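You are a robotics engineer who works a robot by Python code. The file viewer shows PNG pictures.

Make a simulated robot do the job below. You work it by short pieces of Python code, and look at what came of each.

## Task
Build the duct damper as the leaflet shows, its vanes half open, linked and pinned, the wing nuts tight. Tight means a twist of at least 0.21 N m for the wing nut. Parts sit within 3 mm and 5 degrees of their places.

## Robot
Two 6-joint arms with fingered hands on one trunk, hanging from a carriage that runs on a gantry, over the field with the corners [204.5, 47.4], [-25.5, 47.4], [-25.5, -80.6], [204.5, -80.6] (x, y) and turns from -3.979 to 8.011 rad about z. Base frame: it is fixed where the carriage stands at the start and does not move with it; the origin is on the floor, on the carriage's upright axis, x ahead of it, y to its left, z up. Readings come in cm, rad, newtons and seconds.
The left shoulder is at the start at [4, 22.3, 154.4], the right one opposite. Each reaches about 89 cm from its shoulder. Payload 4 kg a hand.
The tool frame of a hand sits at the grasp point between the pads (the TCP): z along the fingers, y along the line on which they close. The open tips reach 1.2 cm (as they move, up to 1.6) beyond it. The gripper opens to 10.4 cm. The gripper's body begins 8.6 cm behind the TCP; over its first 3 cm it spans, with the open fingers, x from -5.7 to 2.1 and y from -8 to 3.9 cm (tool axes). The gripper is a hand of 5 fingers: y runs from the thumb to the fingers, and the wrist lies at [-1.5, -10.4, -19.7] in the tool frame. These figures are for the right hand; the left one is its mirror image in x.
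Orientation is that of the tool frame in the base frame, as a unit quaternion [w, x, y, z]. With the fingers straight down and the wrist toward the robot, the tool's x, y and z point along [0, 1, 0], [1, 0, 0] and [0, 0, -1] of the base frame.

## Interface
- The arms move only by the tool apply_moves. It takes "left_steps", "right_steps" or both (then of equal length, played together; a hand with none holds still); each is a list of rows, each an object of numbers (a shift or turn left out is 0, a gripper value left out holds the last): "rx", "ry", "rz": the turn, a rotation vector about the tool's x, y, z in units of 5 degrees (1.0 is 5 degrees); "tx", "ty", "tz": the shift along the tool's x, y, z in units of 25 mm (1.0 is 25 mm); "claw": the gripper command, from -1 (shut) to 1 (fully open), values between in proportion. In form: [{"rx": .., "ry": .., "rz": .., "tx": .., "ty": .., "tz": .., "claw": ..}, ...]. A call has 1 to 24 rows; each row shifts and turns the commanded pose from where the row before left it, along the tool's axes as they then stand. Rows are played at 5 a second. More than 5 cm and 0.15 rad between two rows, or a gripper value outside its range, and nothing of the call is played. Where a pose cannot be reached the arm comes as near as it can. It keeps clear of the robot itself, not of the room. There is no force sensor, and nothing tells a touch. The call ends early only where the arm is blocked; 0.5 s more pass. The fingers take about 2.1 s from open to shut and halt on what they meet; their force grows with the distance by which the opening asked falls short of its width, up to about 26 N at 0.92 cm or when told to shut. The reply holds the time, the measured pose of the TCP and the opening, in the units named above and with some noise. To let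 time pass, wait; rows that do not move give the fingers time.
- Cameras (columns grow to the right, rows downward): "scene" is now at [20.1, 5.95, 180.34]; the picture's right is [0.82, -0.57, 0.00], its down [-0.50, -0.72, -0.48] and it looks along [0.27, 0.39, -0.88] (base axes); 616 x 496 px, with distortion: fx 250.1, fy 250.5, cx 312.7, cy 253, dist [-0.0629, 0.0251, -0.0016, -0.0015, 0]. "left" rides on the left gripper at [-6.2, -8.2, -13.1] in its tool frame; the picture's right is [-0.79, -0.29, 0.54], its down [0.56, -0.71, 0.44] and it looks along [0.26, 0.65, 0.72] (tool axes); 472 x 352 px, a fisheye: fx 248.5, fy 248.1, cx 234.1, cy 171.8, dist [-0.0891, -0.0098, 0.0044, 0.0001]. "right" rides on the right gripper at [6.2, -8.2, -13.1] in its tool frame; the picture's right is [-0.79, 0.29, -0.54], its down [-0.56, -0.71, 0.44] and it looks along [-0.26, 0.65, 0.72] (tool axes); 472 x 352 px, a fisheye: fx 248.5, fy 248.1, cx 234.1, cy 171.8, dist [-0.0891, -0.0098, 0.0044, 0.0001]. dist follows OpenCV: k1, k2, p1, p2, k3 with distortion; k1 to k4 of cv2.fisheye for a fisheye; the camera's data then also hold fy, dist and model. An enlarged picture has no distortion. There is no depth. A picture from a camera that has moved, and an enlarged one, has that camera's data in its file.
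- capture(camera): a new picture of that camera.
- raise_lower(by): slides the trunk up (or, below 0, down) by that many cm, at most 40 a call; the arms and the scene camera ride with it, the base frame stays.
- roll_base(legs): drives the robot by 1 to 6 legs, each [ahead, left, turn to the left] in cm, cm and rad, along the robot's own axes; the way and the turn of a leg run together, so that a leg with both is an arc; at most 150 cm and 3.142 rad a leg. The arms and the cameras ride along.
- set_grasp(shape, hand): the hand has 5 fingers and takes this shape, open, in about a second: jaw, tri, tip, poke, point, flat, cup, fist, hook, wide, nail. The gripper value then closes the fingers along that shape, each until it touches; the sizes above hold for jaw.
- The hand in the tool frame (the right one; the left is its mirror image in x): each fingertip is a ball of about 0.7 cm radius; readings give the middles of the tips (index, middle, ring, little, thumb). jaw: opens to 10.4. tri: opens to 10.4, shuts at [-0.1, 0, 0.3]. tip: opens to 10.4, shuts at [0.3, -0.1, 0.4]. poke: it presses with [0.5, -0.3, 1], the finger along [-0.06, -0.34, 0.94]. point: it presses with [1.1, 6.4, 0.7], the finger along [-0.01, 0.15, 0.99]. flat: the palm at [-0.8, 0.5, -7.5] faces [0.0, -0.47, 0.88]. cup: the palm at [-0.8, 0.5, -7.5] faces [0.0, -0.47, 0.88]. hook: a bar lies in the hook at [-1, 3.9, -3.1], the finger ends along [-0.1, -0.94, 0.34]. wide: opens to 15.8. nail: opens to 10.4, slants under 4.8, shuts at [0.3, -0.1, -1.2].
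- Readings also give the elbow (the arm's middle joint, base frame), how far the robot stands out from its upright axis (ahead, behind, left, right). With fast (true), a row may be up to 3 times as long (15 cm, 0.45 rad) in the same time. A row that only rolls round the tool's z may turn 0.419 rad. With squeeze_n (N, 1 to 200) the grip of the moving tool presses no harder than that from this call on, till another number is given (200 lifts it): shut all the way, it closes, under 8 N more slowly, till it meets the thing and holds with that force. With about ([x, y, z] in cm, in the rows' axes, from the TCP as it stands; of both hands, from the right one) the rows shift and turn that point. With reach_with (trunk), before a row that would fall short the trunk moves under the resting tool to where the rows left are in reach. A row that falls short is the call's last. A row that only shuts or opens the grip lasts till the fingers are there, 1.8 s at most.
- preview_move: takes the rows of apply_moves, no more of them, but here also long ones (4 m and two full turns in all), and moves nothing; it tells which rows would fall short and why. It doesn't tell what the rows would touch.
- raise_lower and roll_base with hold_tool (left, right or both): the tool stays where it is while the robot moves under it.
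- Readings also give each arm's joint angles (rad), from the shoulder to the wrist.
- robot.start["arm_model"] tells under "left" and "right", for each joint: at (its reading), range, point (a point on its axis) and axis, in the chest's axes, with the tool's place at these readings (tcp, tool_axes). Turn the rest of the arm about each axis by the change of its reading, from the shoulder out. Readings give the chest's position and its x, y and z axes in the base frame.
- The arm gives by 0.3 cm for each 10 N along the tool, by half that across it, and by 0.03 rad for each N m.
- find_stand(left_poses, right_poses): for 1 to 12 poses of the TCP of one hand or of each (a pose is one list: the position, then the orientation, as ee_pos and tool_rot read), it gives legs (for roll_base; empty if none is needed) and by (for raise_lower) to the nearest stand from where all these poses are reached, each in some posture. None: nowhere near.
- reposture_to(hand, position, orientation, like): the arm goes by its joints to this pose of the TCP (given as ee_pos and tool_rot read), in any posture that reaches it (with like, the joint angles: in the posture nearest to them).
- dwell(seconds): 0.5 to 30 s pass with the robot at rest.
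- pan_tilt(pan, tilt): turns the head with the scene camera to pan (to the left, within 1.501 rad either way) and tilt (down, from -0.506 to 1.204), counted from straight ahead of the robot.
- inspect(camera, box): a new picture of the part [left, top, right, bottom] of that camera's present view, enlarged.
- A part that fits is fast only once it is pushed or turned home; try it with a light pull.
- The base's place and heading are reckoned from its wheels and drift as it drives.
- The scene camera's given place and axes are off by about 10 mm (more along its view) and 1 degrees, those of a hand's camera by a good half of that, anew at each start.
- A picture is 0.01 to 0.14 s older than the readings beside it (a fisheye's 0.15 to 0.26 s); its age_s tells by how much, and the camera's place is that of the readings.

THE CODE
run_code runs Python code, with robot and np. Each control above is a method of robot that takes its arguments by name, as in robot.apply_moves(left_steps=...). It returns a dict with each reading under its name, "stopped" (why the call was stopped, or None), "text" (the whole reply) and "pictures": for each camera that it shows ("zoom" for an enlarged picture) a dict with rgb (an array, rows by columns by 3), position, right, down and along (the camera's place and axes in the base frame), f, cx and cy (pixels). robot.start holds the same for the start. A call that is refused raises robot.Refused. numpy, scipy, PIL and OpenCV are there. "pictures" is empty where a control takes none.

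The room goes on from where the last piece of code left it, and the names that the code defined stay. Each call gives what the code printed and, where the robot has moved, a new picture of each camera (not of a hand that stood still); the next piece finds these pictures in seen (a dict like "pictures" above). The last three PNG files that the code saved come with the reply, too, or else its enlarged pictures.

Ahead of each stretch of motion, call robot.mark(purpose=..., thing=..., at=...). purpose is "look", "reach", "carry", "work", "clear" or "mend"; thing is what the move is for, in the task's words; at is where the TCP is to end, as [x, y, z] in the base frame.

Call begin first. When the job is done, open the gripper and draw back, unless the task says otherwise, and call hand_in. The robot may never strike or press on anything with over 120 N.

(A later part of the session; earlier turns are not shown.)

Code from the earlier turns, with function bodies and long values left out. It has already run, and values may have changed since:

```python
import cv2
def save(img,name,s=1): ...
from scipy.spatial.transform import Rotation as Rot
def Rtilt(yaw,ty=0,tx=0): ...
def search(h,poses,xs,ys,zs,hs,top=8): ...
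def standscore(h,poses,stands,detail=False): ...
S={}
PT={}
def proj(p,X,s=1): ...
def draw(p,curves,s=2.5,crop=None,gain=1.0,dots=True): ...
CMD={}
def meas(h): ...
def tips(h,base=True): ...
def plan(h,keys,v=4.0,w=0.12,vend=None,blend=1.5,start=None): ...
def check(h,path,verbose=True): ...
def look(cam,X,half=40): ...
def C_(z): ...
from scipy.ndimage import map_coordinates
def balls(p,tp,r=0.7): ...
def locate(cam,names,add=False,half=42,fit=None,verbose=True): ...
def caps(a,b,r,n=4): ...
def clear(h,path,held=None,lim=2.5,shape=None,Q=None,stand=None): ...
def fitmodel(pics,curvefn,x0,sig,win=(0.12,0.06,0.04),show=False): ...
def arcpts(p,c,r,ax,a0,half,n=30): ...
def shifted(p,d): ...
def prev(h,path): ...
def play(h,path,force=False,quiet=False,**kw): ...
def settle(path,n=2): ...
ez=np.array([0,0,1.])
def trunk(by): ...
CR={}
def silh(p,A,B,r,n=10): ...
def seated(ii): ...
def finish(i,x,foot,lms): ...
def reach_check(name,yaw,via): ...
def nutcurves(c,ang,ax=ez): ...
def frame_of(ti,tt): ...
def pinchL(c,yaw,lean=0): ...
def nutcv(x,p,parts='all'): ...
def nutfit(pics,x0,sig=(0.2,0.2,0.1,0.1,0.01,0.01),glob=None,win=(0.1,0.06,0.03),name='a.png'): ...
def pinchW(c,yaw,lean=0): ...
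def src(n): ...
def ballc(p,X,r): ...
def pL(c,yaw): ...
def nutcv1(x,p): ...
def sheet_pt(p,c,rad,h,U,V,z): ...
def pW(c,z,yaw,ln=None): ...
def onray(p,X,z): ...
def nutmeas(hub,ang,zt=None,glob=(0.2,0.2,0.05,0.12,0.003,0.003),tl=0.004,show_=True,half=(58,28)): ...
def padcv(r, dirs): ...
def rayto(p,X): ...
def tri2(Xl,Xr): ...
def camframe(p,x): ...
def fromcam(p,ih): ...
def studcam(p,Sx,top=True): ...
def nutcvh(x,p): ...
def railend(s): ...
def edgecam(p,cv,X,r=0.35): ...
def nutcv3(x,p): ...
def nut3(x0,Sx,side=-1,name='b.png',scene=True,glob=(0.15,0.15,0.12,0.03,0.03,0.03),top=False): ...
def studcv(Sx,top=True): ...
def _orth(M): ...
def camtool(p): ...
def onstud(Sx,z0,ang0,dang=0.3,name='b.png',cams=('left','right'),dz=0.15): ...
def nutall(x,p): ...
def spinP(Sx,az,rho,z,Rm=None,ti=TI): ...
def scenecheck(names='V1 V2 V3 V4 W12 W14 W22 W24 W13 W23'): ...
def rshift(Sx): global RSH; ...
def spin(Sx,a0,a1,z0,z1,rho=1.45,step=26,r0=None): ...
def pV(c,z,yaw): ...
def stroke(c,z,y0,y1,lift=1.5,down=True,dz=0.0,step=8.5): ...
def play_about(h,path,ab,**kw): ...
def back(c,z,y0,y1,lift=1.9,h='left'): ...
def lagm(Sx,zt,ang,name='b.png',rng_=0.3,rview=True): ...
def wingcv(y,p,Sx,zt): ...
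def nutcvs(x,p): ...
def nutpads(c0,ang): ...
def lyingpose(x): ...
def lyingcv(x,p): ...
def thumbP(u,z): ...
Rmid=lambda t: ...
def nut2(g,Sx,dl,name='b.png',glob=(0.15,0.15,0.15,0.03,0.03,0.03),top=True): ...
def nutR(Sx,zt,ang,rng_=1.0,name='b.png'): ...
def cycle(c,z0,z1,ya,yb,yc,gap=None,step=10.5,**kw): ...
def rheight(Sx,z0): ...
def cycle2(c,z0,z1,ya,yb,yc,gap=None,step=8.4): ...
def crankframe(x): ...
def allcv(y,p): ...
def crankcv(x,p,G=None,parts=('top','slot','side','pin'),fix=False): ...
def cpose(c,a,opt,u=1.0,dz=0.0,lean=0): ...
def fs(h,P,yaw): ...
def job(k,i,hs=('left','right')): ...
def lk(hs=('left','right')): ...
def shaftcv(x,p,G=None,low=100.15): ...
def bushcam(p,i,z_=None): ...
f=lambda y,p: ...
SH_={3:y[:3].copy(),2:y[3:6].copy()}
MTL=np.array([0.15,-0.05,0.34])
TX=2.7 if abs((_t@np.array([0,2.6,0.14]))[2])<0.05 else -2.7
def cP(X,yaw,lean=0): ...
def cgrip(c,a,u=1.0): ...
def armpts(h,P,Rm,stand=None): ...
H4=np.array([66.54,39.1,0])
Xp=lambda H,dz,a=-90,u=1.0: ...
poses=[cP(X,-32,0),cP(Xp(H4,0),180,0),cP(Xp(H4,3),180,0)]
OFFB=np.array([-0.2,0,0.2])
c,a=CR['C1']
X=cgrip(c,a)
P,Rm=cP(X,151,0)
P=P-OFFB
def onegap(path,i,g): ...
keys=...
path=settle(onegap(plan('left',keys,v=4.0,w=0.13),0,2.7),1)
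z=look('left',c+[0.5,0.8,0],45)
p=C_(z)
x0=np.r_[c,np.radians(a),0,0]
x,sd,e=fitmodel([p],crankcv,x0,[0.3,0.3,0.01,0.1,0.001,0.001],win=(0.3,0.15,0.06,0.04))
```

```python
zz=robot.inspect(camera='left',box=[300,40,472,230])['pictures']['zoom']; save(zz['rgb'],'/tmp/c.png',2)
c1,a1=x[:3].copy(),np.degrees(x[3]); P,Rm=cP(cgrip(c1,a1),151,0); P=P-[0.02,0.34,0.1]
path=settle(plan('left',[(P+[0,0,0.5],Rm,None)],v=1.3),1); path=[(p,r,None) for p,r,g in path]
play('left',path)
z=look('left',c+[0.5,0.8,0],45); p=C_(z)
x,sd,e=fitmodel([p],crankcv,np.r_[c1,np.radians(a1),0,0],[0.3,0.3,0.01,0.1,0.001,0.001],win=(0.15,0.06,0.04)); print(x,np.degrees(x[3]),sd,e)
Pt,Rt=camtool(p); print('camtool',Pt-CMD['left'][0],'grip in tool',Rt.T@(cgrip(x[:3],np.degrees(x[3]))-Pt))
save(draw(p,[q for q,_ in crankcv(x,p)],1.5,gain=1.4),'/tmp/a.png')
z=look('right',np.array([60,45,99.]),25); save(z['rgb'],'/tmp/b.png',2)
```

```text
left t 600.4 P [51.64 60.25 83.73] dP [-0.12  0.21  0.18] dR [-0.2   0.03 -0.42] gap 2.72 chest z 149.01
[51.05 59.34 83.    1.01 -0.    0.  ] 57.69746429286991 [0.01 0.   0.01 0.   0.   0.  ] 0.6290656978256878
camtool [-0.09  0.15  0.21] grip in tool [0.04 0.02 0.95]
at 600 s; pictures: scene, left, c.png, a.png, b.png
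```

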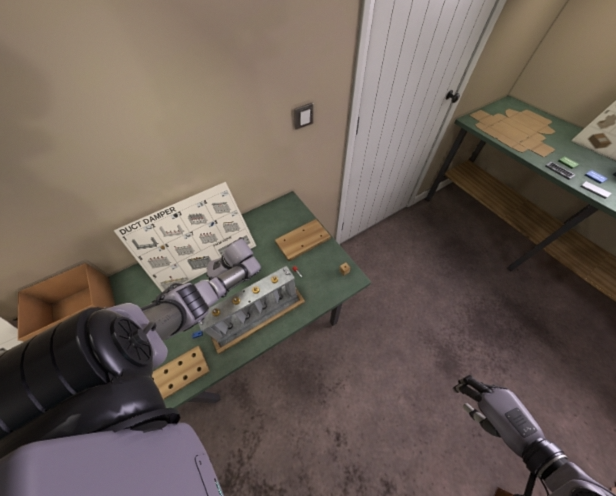

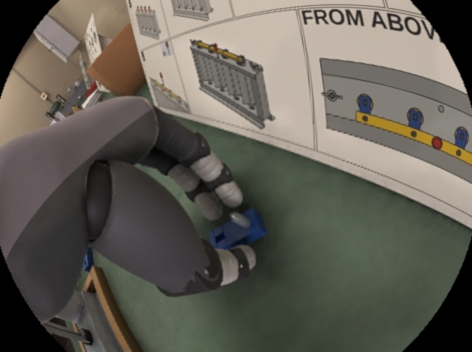

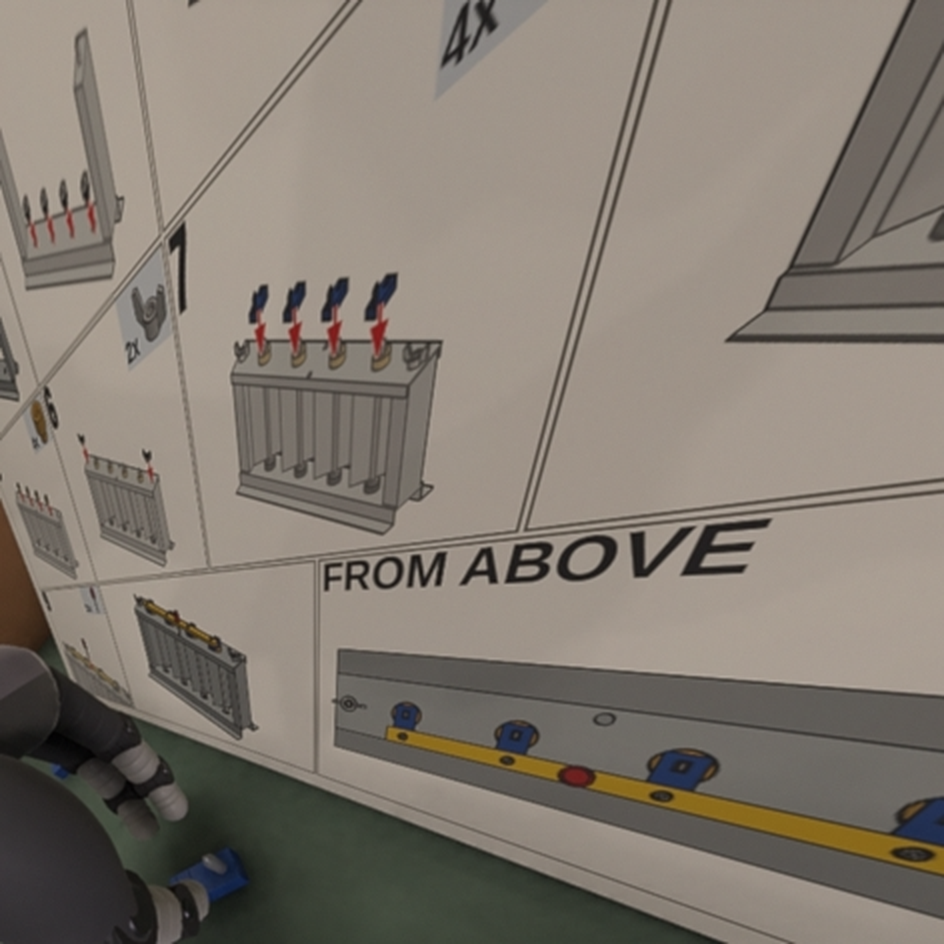

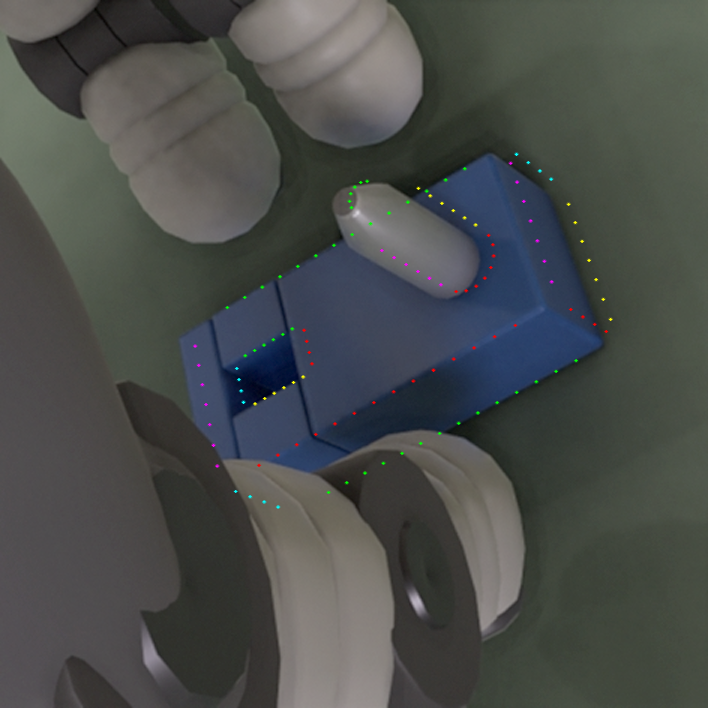

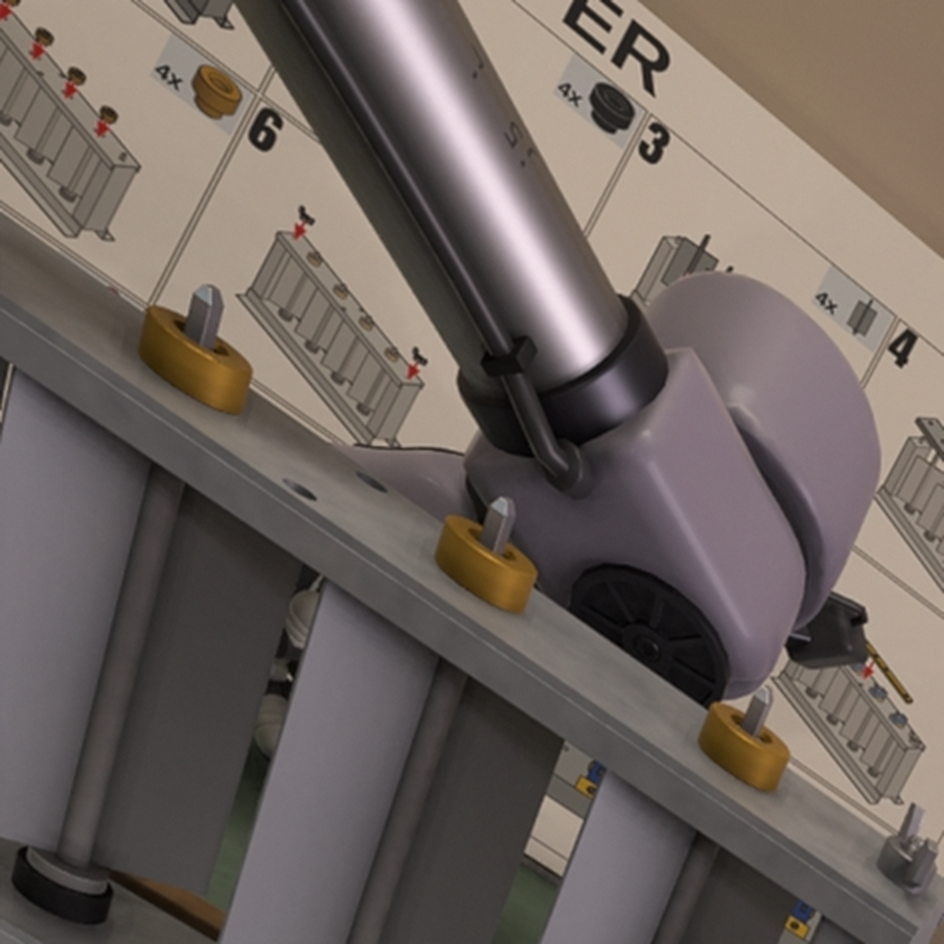

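```python
def fitcrank(p,x0,sig=(0.3,0.3,0.01,0.1,0.001,0.001),spread=0.12,**kw):
    best=None
    for du,dv in ((0,0),(1,0),(-1,0),(0,1),(0,-1)):
        xs=np.array(x0,float); e_=np.array([np.cos(xs[3]),np.sin(xs[3])]); xs[:2]+=spread*(du*e_+dv*np.array([-e_[1],e_[0]])); p.pop('_vis',None)
        x,sd,e=fitmodel([p],lambda x_,p_:crankcv(x_,p_,**kw),xs,sig,win=(0.12,0.06,0.04))
        if best is None or e<best[2]: best=(x,sd,e)
    return best
x,sd,e=fitcrank(p,x); print(x,np.degrees(x[3]),e); g=Rt.T@(cgrip(x[:3],np.degrees(x[3]))-Pt); print(g)
d=Rt@(g-MTL); print(d)
P=CMD['left'][0]+d+[0,0,-0.04]
play('left',[(P+[0,0,0.2],Rm,None),(P,Rm,None),(P,Rm,None)])
z=look('left',c+[0.5,0.8,0],45); p=C_(z); x,sd,e=fitcrank(p,x); print(x,np.degrees(x[3]),e)
Pt,Rt=camtool(p); print('camtool',Pt-CMD['left'][0],'grip in tool',Rt.T@(cgrip(x[:3],np.degrees(x[3]))-Pt)); print(tips('left')[[0,1,4]],S['left_fingertips'])
save(draw(p,[q for q,_ in crankcv(x,p)],1.5,gain=1.4),'/tmp/a.png')
```

```text
[51.04 59.31 83.01  1.01 -0.    0.  ] 57.96225850778435 0.44440786911384
[0.07 0.02 0.95]
[-0.05  0.12 -0.61]
left t 601.4 P [51.74 60.53 83.27] dP [0.03 0.37 0.37] dR [-0.34 -0.18 -0.58] gap 2.91 chest z 149.01
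[50.98 59.13 83.    1.02  0.    0.  ] 58.173119399810936 0.37628778549690084
camtool [0.08 0.37 0.41] grip in tool [ 0.61 -0.05  0.51]
[[50.22 62.22 82.98]
 [49.41 60.66 82.98]
 [53.43 59.32 83.03]] [[-0.72, 2.14, 0.38], [1.04, 2.08, 0.38], [2.62, -0.66, -5.49], [4.19, -0.97, -6.08], [0.22, -2.08, 0.15]]
at 601 s; pictures: scene, left, a.png
```

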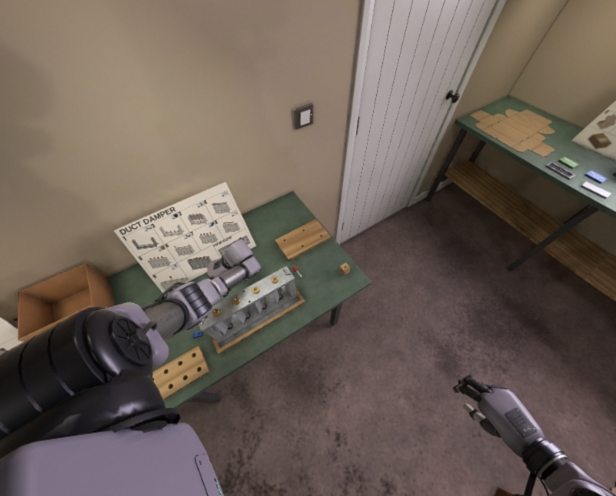

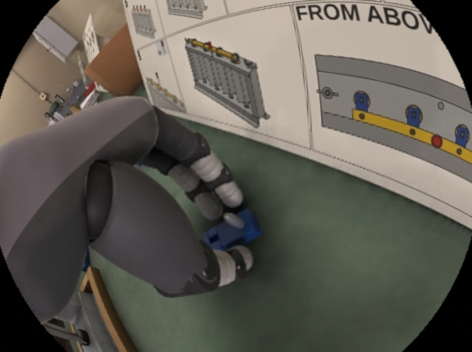

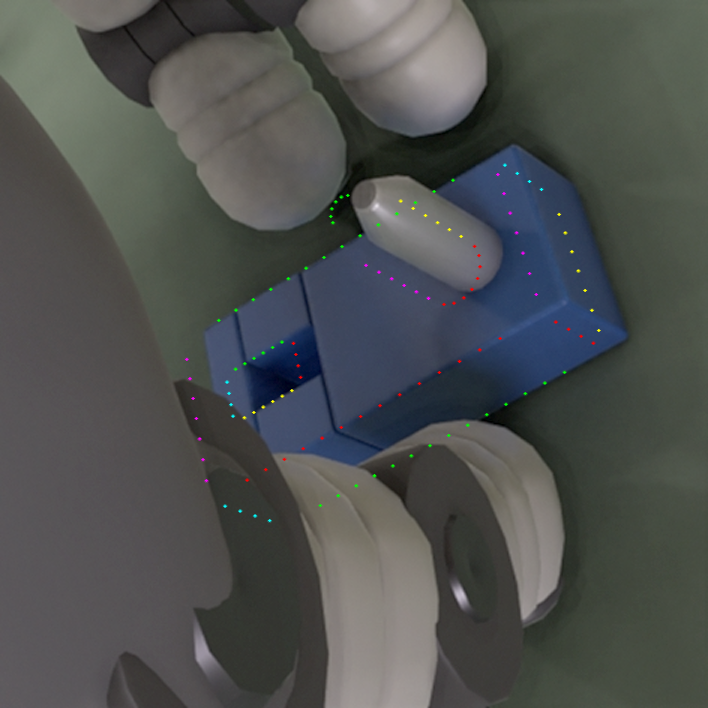

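```python
z=look('scene',np.array([60,44,99.]),30); save(z['rgb'],'/tmp/b.png',2)
z=look('right',np.array([52,60,83.]),14); save(z['rgb'],'/tmp/c.png',2)
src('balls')
def escore(p,curves):
    img=cv2.GaussianBlur(p['rgb'].astype(np.float32),(0,0),0.8); out=[]
    for X,pol in curves:
        uv=proj(p,X); t=np.gradient(uv,axis=0); t/=np.linalg.norm(t,axis=1)[:,None]+1e-9; n=np.stack([t[:,1],-t[:,0]],1)*1.5
        sm=lambda U:np.stack([map_coordinates(img[:,:,k],[U[:,1],U[:,0]],order=1,mode='nearest') for k in range(3)],-1)
        out.append(np.minimum(np.linalg.norm(sm(uv+n)-sm(uv-n),axis=1),14).mean())
    return np.mean(out)
def fitcrank(p,x0,sig=(0.3,0.3,0.01,0.1,0.001,0.001),spread=0.15,**kw):
    best=None; f=lambda x_,p_:crankcv(x_,p_,**kw)
    for du,dv in ((0,0),(1,0),(-1,0),(2,0),(-2,0),(0,1),(0,-1),(1,1),(-1,1),(1,-1),(-1,-1)):
        xs=np.array(x0,float); e_=np.array([np.cos(xs[3]),np.sin(xs[3])]); xs[:2]+=spread*(du*e_+dv*np.array([-e_[1],e_[0]])); p.pop('_vis',None)
        x,sd,e=fitmodel([p],f,xs,sig,win=(0.1,0.05)); s=escore(p,f(x,p))
        if best is None or s>best[3]: best=(x,sd,e,s)
    x,sd,e=fitmodel([p],f,best[0],sig,win=(0.05,0.04))
    return x,sd,e
x,sd,e=fitcrank(p,np.r_[c1,np.radians(a1),0,0],sig=(0.3,0.3,0.3,0.1,0.001,0.001)); print(x,np.degrees(x[3]),sd,e)
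print('grip in tool',Rt.T@(cgrip(x[:3],np.degrees(x[3]))+[0,0,x[2]-83]-Pt))
save(draw(p,[q for q,_ in crankcv(x,p)],1.5,gain=1.4),'/tmp/a.png')
```

```text
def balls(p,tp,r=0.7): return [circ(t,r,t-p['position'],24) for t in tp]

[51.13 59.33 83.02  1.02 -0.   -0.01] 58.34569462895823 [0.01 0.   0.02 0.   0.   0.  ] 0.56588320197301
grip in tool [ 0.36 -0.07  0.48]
at 601 s; pictures: b.png, c.png, a.png
```

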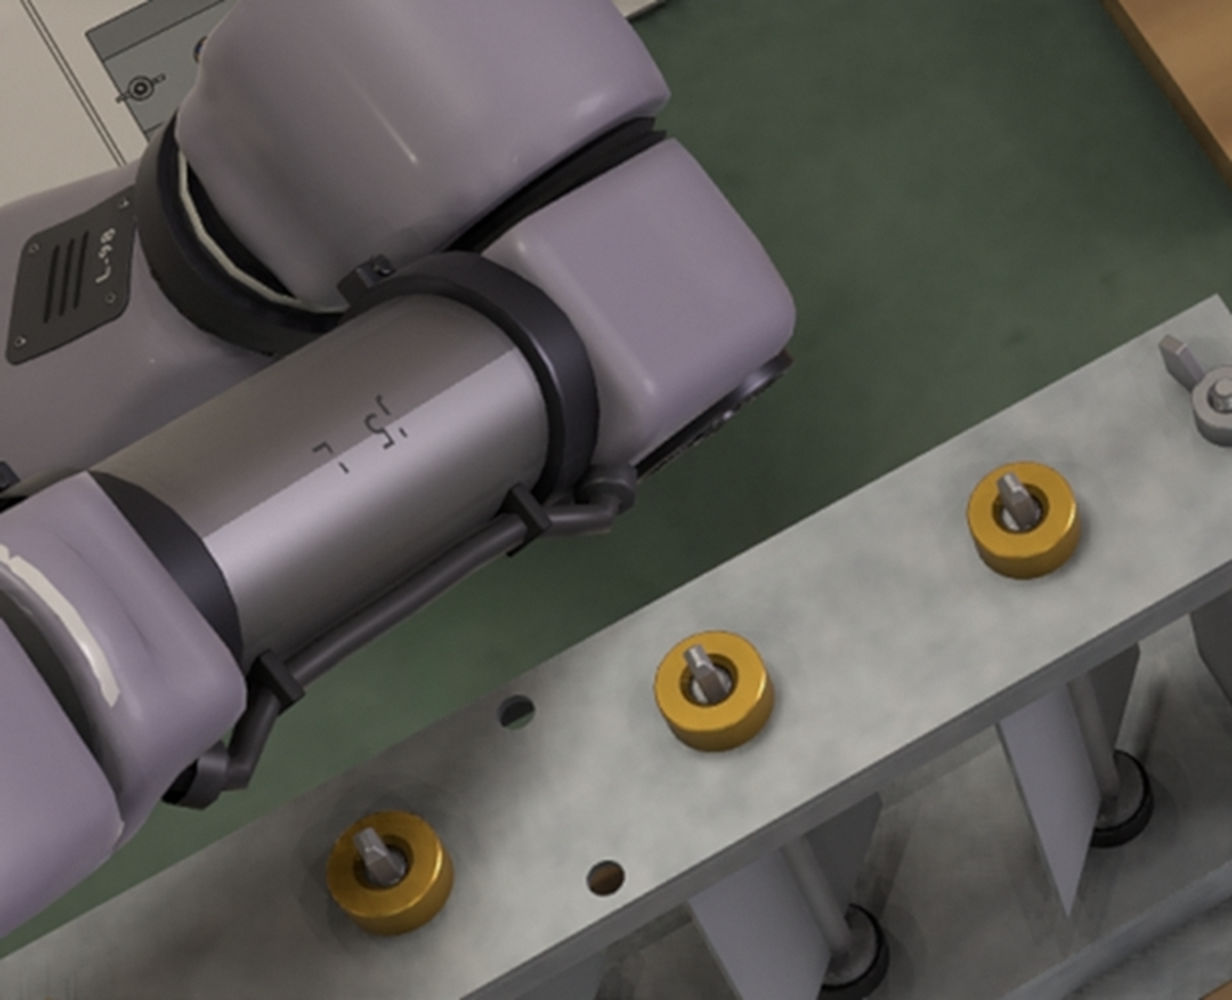

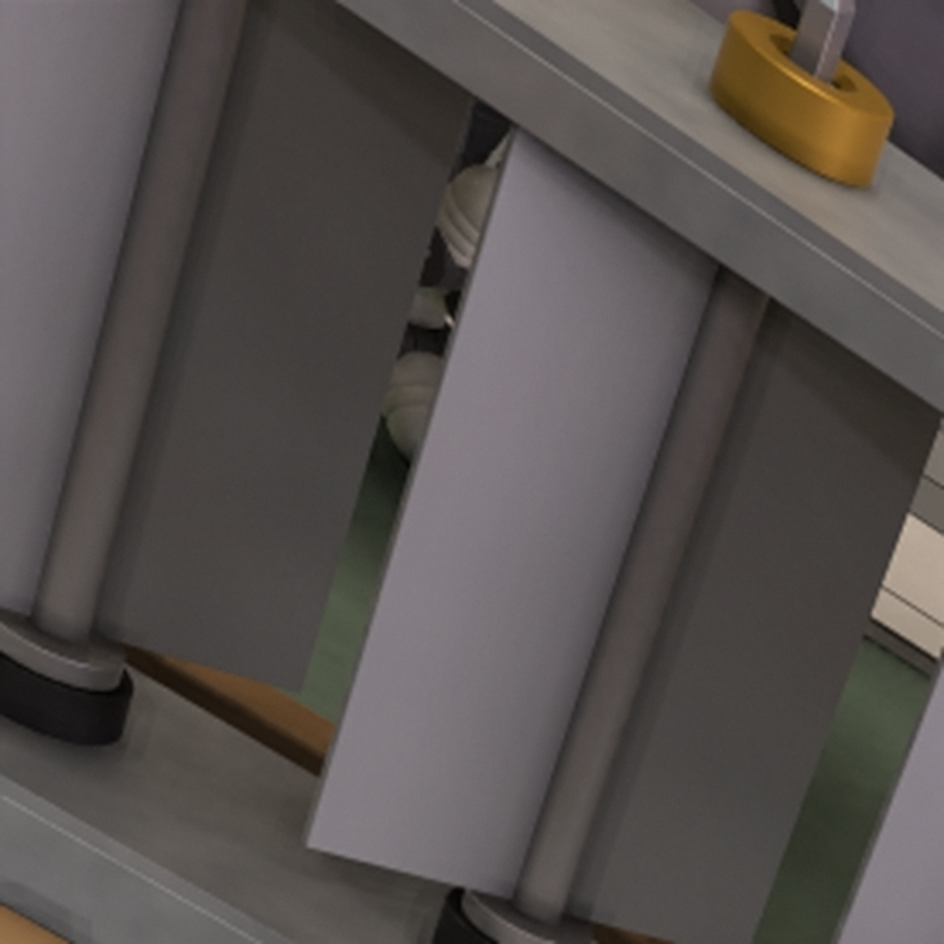

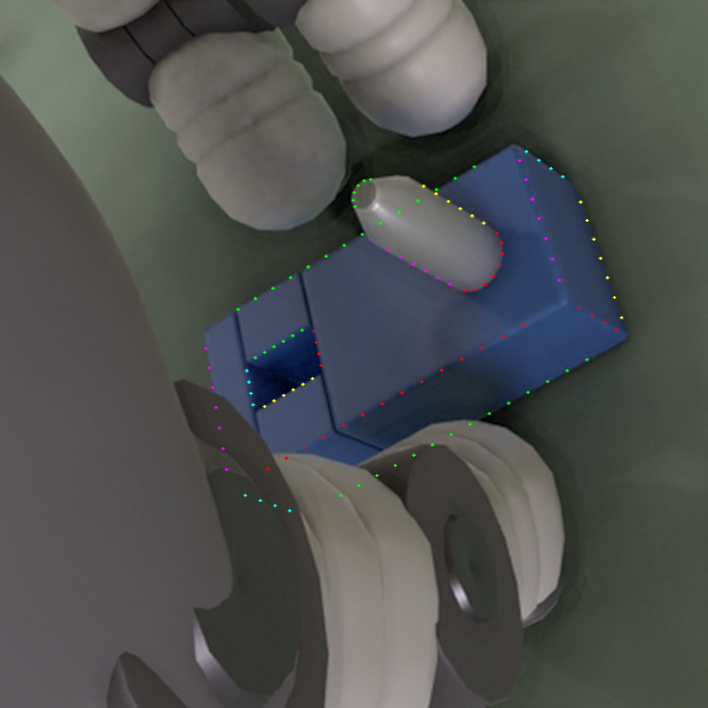

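```python
P0,R0=CMD['left']; th=np.array([0,-2.08,0.26]); R1=Rtilt(150,0,TX+1.5); P1=P0+R0@th-R1@th+[0,0,0.05]
play('left',[(P1,R1,None),(P1,R1,0.0),(P1,R1,None),(P1,R1,None)],squeeze_n=10)
z=look('left',c+[0.5,0.8,0],45); p=C_(z); x,sd,e=fitcrank(p,x,sig=(0.3,0.3,0.3,0.1,0.03,0.03)); print(x,np.degrees(x[3:]),e)
Pt,Rt=camtool(p); print('camtool',Pt-CMD['left'][0],'grip in tool',Rt.T@(cgrip(x[:3],np.degrees(x[3]))+[0,0,x[2]-83]-Pt)); print(tips('left')[[0,1,4]],S['left_fingertips'])
save(draw(p,[q for q,_ in crankcv(x,p)]+balls(p,Pt+np.array(S['left_fingertips'])[[0,1,4]]@Rt.T),1.5,gain=1.4),'/tmp/a.png')
```

```text
left t 603.6 P [51.93 60.62 83.16] dP [0.21 0.43 0.26] dR [-0.24 -0.3  -0.41] gap 0.78 chest z 149.01
[51.12 59.43 83.09  1.   -0.01 -0.02] [57.27 -0.3  -1.07] 0.4938545836112802
camtool [0.16 0.27 0.3 ] grip in tool [0.27 0.09 0.31]
[[51.42 61.65 82.73]
 [50.51 60.26 82.84]
 [53.28 59.61 82.9 ]] [[-0.63, 0.96, 0.44], [1.03, 1.04, 0.34], [2.64, -0.69, -6.32], [4.21, -0.89, -6.79], [0.19, -1.68, 0.24]]
at 604 s; pictures: scene, left, a.png
```

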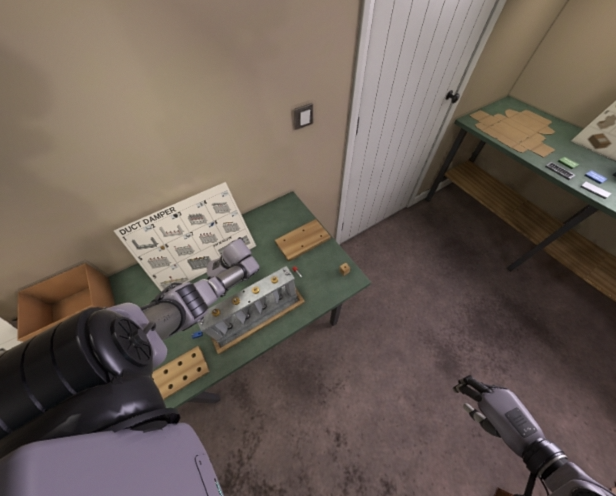

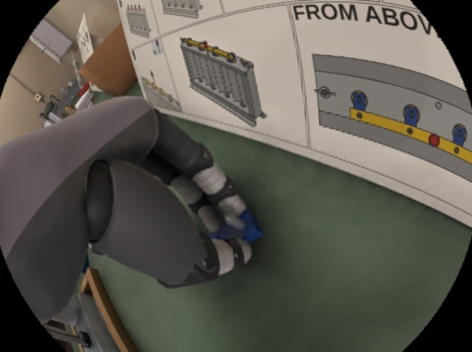

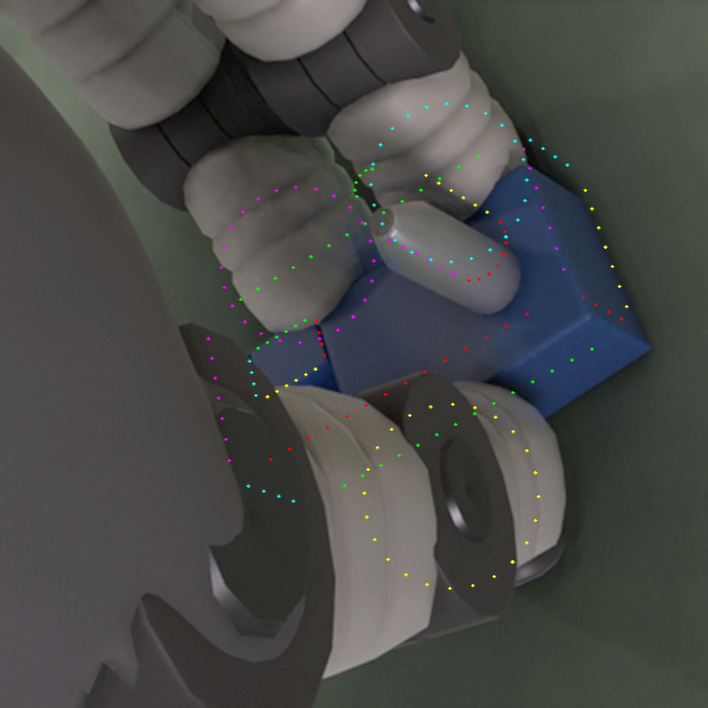

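```python
def occl(p,h='left'):
    Pt,Rt=camtool(p); t=np.array(p.get('ft',S[h+'_fingertips'])); sx=-1 if h=='left' else 1; b=[]
    th=t[4]; g=-th[1]; m1=np.array([th[0]*0.7,-1.35-0.72*g,-1.9]); m2=np.array([0.3*sx,-3.8-0.28*g,-5.2])
    b+=caps(th,m1,0.82,4)+caps(m1,m2,1.15,4)+caps(m2,(0.2*sx,-4.8,-9.5),1.9,4)
    for f in t[:2]: b+=caps(f,(f[0],1.4+0.8*f[1],-1.5),0.8,3)
    return Pt+np.array([x[0] for x in b])@Rt.T,np.array([x[1] for x in b])
def vismask(p,X):
    if '_oc' not in p: p['_oc']=occl(p,p['cam'])
    C,r=p['_oc']; d=X-p['position']; L=np.linalg.norm(d,axis=1); d=d/L[:,None]; v=C-p['position']; s=np.minimum(d@v.T,L[:,None]); dist=np.linalg.norm(v[None]-s[...,None]*d[:,None],axis=-1)
    return (dist>r[None]).all(1)
def masked(fn):
    def f(x,p):
        cv=fn(x,p)
        if '_mk' not in p or len(p['_mk'])!=len(cv): p['_mk']=[vismask(p,X) for X,_ in cv]
        return [(X[m],pol) for (X,pol),m in zip(cv,p['_mk']) if m.sum()>=2]
    return f
def crankcv2(x,p,**kw):
    o=crankcv(x,p,**kw); c,Rm=crankframe(x)
    for u in (-0.39,0.39): 
        for s in (1,-1): o.append((np.linspace(c+Rm@[u,s*0.3,0],c+Rm@[u,s*0.72,0],4),0))
    return o
def fitcrank(p,x0,sig=(0.3,0.3,0.01,0.1,0.001,0.001),spread=0.14,n=2,extra=(),**kw):
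    best=None; f=masked(lambda x_,p_:crankcv2(x_,p_,**kw))
    def rs(): 
        for q in (p,*extra): q.pop('_vis',None); q.pop('_mk',None)
    c=[]
    for du in np.arange(-n,n+.1,0.25):
        for dv in np.arange(-n,n+.1,0.25):
            xs=np.array(x0,float); e_=np.array([np.cos(xs[3]),np.sin(xs[3])]); xs[:2]+=spread*(du*e_+dv*np.array([-e_[1],e_[0]])); rs(); c.append((escore(p,f(xs,p)),xs))
    c.sort(key=lambda t:-t[0])
    for _,xs in c[:5]:
        rs(); x,sd,e=fitmodel([p],f,xs,sig,win=(0.08,0.05)); s=escore(p,f(x,p))
        if best is None or s>best[3]: best=(x,sd,e,s)
    rs(); x,sd,e=fitmodel([p,*extra],f,best[0],sig,win=(0.05,0.04)); p['cv']=[q for q,_ in f(x,p)]
    return x,sd,e
x,sd,e=fitcrank(p,np.r_[51.4,59.25,83,np.radians(58),0,0],sig=(0.3,0.3,0.1,0.1,0.05,0.05),n=3); print(x,np.degrees(x[3:]),sd,e)
cc,Rc=crankframe(x); print('tips in crank',(Pt+np.array(S['left_fingertips'])[[0,1,4]]@Rt.T-cc)@Rc)
save(draw(p,p['cv'],1.5,gain=1.4),'/tmp/a.png')
```

```text
[51.45 59.18 82.92  1.08 -0.01 -0.01] [62.   -0.42 -0.42] [0.02 0.   0.03 0.   0.   0.  ] 0.5631121332028451
tips in crank [[ 2.01  1.16 -0.15]
 [ 0.35  1.31 -0.02]
 [ 1.08 -1.44  0.  ]]
at 604 s; pictures: a.png
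```

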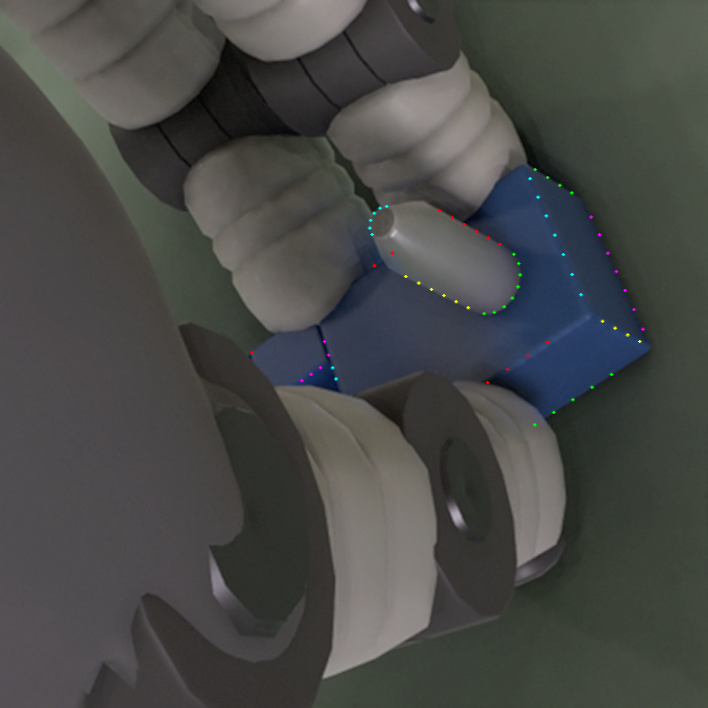

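```python
def inhand(p,x):
    Pt,Rt=camtool(p); cc,Rc=crankframe(x); return Rt.T@(cc-Pt),Rt.T@Rc
def fromhand(p,ih):
    Pt,Rt=camtool(p); return np.r_[Pt+Rt@ih[0],Rot.from_matrix(Rt@ih[1]).as_euler('ZYX')]
def crankin(ih,n=1,show=True):
    P_,R_=meas('left'); z=look('left',P_+R_@(ih[0]+ih[1]@[1,0,-0.3]),45); p=C_(z)
    x,sd,e=fitcrank(p,fromhand(p,ih),sig=(0.3,0.3,0.15,0.1,0.08,0.08),n=n); ih=inhand(p,x); cc,Rc=crankframe(x); Pt,Rt=camtool(p)
    print('crank',x[:3],np.degrees(x[3:]),'sd',sd[:3],np.degrees(sd[3:]),round(e,2),'in hand',ih[0],'tips in crank',((Pt+np.array(S['left_fingertips'])[[0,1,4]]@Rt.T-cc)@Rc).round(2).tolist())
    if show: save(draw(p,p['cv'],1.5,gain=1.4),'/tmp/a.png')
    return ih,x,p
IH=inhand(p,x); print(IH[0])
robot.mark(purpose='carry',thing='crank 1',at=[66.6,38.0,101.2])
P0,R0=CMD['left']; play('left',[(P0+[0,0,d],R0,None) for d in (0.4,1.1,2.0)]); trunk(4)
IH,x,p=crankin(IH,n=3)
```

```text
[ 1.33 -0.28  0.29]
left t 604.6 P [51.82 60.56 85.14] dP [0.1  0.37 0.24] dR [-0.11  0.17 -0.25] gap 0.78 chest z 149.01
None chest [ 36.73  -7.18 152.93] [array([-0.02,  0.3 ,  0.09]), array([0.23, 0.02, 0.15])]
crank [51.18 59.16 88.83] [61.54 -0.62 -0.5 ] sd [0.02 0.   0.02] [0.19 0.14 0.23] 0.5 in hand [ 1.34 -0.24  0.31] tips in crank [[1.94, 1.25, -0.09], [0.36, 1.27, 0.01], [1.11, -1.47, 0.01]]
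at 606 s; pictures: scene, right, left, a.png
```

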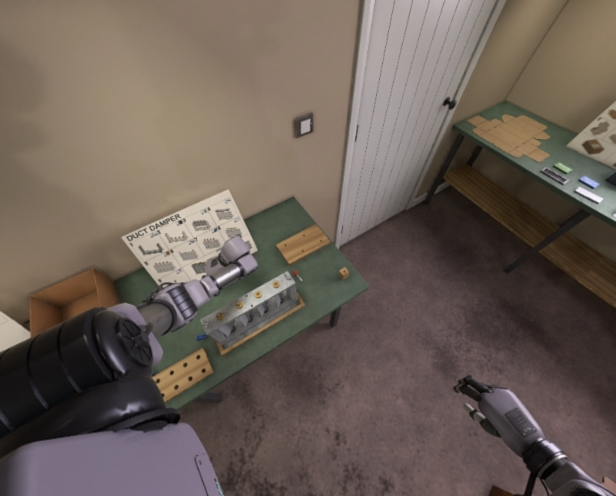

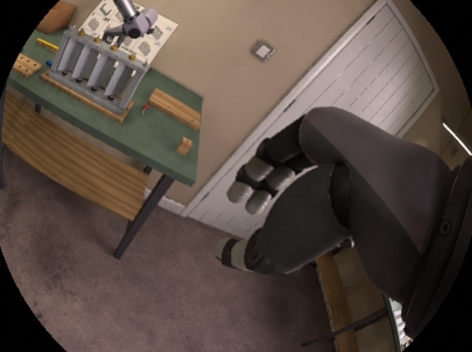

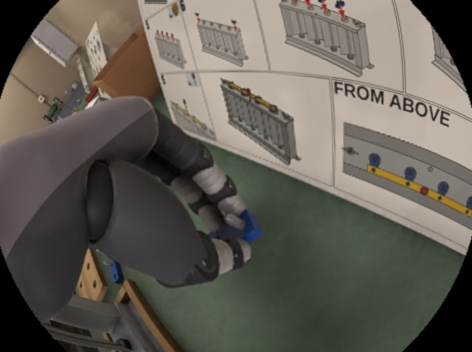

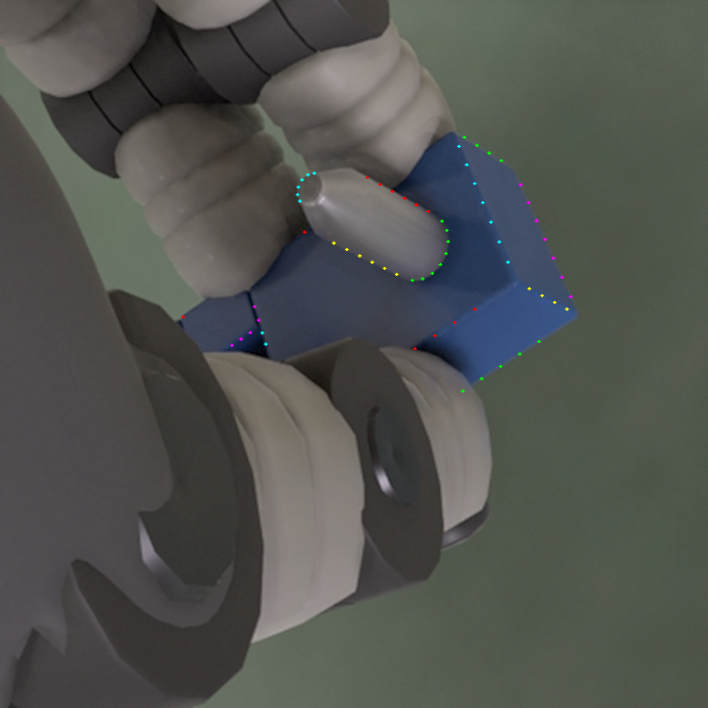

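```python
def toolfor(ih,cc,az,pitch=0,roll=0):
    Rc=Rot.from_euler('ZYX',[az,pitch,roll],degrees=True).as_matrix(); Rt=Rc@ih[1].T; return np.array(cc,float)-Rt@ih[0],Rt
def heldcrank(ih):
    X=np.array([[u,0,-0.5] for u in (0,1,2)]+[[2.1,0,1.2]]); return (ih[0]+X@ih[1].T,[1.0,1.0,1.0,0.5])
nog=lambda path:[(p,r,None) for p,r,g in path]
OFFD=np.array([-0.15,0.27,0.25])
P,Rm=toolfor(IH,[66.54,39.10,103.15],-87.6); P=P-OFFD; print(P,np.degrees(np.arctan2(Rm[1,1],Rm[0,1])))
keys=[((57,59,96),Rtilt(120,0,TX),None),((66,53,103),Rtilt(60,0,TX),None),((68,44,104.6),Rtilt(18,0,TX),None),(P+[0,0.5,0.8],Rm,None,3),(P,Rm,None,1)]
path=nog(settle(plan('left',keys,v=4.0,w=0.135),1))
check('left',path); clear('left',[(p,r,1.3) for p,r,g in path],held=heldcrank(IH),lim=2.5); print(prev('left',path))
```

```text
[ 66.94  37.48 103.2 ] 0.5208225238311273
rows 23 err 0.01 margins [0.41 0.78 0.47 2.59 0.54 0.68] min|q6| 0.57 max dq [0.06 0.06 0.13 0.08 0.08 0.21] end q [-0.7   0.84  2.04  0.27 -0.61  0.57]
clear {'held-shaft4': (0.2, 21), 'fingers-shaft4': (1.4, 21), 'thumb-shaft4': (1.4, 22), 'held-bush4': (1.5, 22), 'fingers-bush4': (2.2, 21), 'thumb-bush4': (2.2, 22)}
['every row is in reach']
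at 606 s; pictures: scene
```

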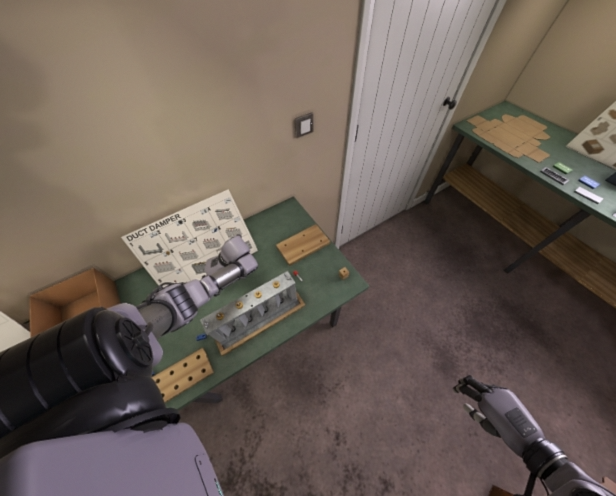

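```python
play('left',path)
IH,x,p=crankin(IH,n=1)
dl,items=locate('left','V3 UMF UMB V2'); print('true crank',x[:3]+dl)
z=look('right',np.array([66.5,38.5,101.5]),14); save(z['rgb'],'/tmp/b.png',2)
z=look('scene',np.array([66.5,38.5,101.5]),14); save(z['rgb'],'/tmp/c.png',1.5)
```

```text
left t 610.7 P [ 66.76  37.78 103.43] dP [-0.18  0.3   0.23] dR [-0.2   0.28 -0.37] gap 0.81 chest z 152.93
crank [ 66.54  39.19 103.14] [-87.33   0.48   0.58] sd [0.02 0.01 0.03] [0.26 0.2  0.27] 0.7 in hand [ 1.32 -0.31  0.2 ] tips in crank [[1.97, 1.22, -0.16], [0.35, 1.34, -0.12], [1.07, -1.41, -0.07]]
poor UMB 0.038 0.6833333333333333
poor V2 0.045 0.65
locate left [-0.13 -0.04 -0.03] sd [0.01 0.03 0.07] res {'V3': 0.011, 'UMF': 0.011}
true crank [ 66.41  39.15 103.11]
at 611 s; pictures: scene, left, a.png, b.png, c.png
```

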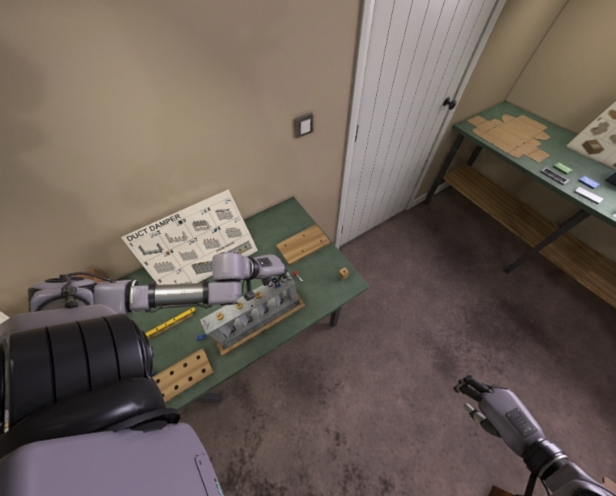

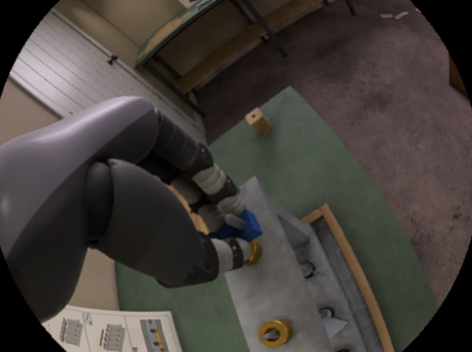

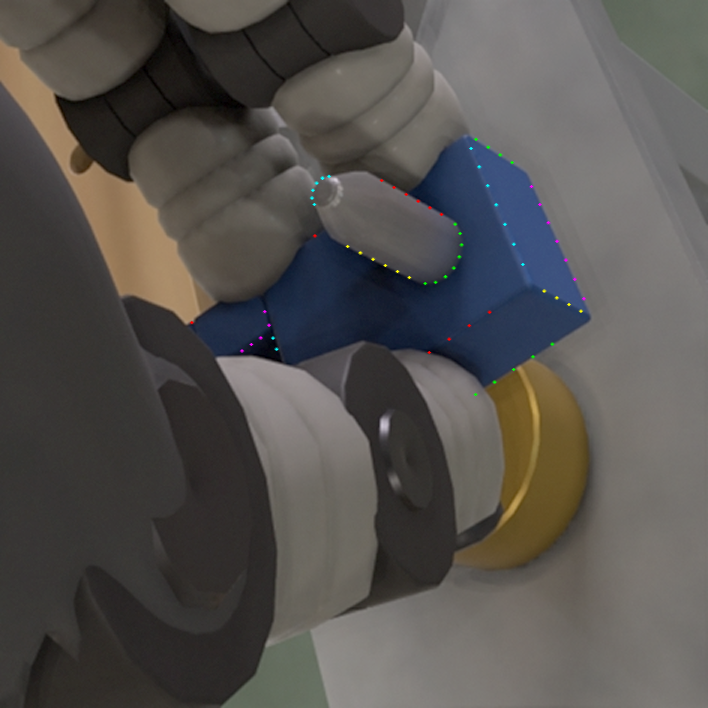

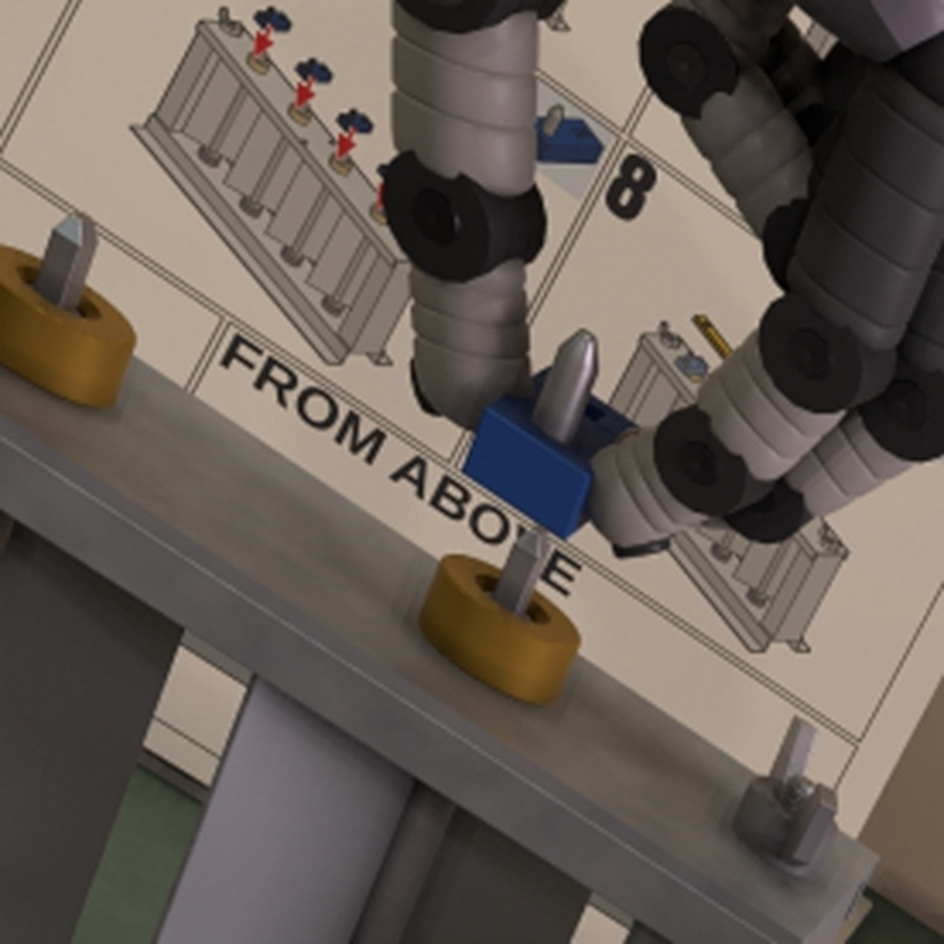

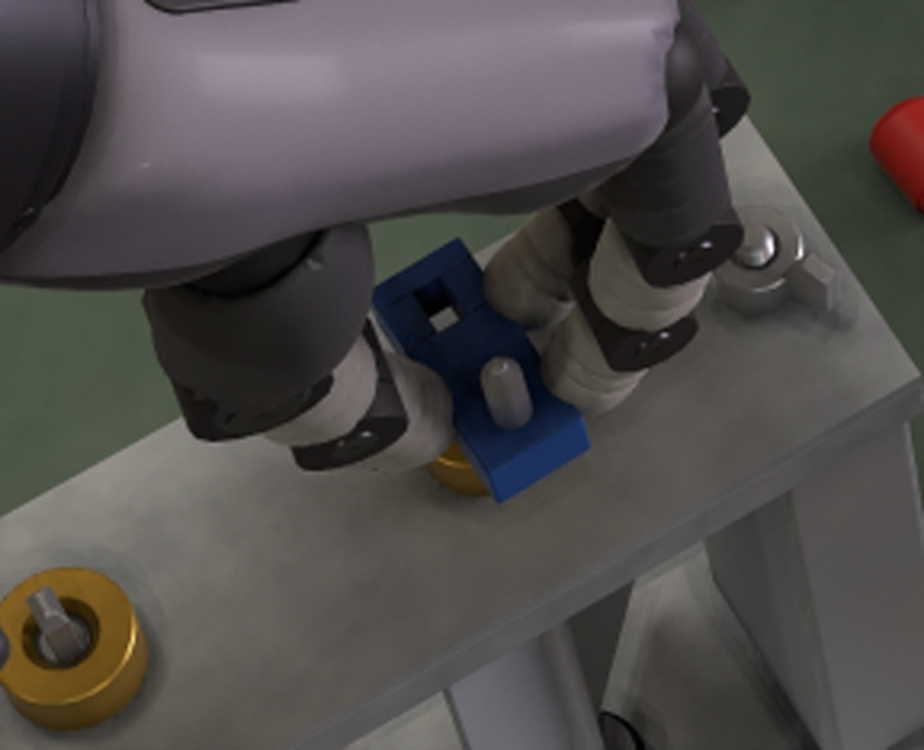

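```python
def tied(cam,X,half,i):
    p=C_(look(cam,X,half)); c0=PT['V%d'%(i+1)]
    if cam=='right':
        d=np.zeros(3)
        def f(x,p_): return [(arcpts(p_,c0+x+[0,0,0.03],1.0,ez,180,80,14),0),(arcpts(p_,c0+x+[0,0,-1.03],1.0,ez,0,70,14),0)]+silh(p_,c0+x+[0,0,-0.1],c0+x+[0,0,-0.9],1.0,6)
        best=max([(escore(p,f(np.array([a,0,b]),p)),a,b) for a in np.arange(-0.6,0.61,0.05) for b in np.arange(-0.6,0.61,0.05)])
        x,sd,e=fitmodel([p],f,np.array([best[1],0,best[2]]),[0.3,0.001,0.3],win=(0.08,0.05)); d=-x
    else: d=bushcam(p,i)
    print(cam,'tie',d); return shifted(p,d)
def crankfar(p,x0,sig,parts=('top','slot','side','pin'),rng=0.3,dirs=((1,0,0),(0,1,0))):
    f=lambda x_,p_:crankcv(x_,p_,parts=parts); p.pop('_vis',None); A,B=[np.r_[d,0,0,0] for d in dirs]
    best=max([(escore(p,f(x0+a*A+b*B,p)),a,b) for a in np.arange(-rng,rng+.01,0.04) for b in np.arange(-rng,rng+.01,0.04)])
    x,sd,e=fitmodel([p],f,x0+best[1]*A+best[2]*B,sig,win=(0.06,0.04)); return x,sd,e,[q for q,_ in f(x,p)]
xt=x.copy(); xt[:3]+=dl
pr=tied('right',np.array([66.5,38.5,101.5]),12,3)
xr,sd,e,cv=crankfar(pr,xt,[0.3,0.001,0.3,0.01,0.01,0.03],dirs=((1,0,0),(0,0,1))); print('right',xr[:3],np.degrees(xr[3:]),e)
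xs,sd,e=fitmodel([pr],shaftcv,SH_[3],[0.2,0.001,0.01],win=(0.1,0.05)); print('shaft',xs)
save(draw(pr,cv+[q for q,_ in shaftcv(xs,pr)],2,gain=1.3),'/tmp/b.png')
ps=tied('scene',np.array([63.5,38.5,101.5]),16,2); xt[2]=xr[2]
xq,sd,e,cv=crankfar(ps,xt,[0.3,0.3,0.001,0.05,0.01,0.01]); print('scene',xq[:3],np.degrees(xq[3:]),e)
save(draw(ps,cv,2,gain=1.5),'/tmp/c.png')
```

```text
right tie [-0.37  0.   -0.24]
right [ 66.41  39.15 103.17] [-87.96   0.25   1.36] 0.6513755638377382
shaft [66.48 39.1   1.58]
scene tie [-0.05  0.12  0.  ]
scene [ 66.46  39.15 103.17] [-88.25   0.09   0.55] 0.5075304958790104
at 611 s; pictures: b.png, c.png
```

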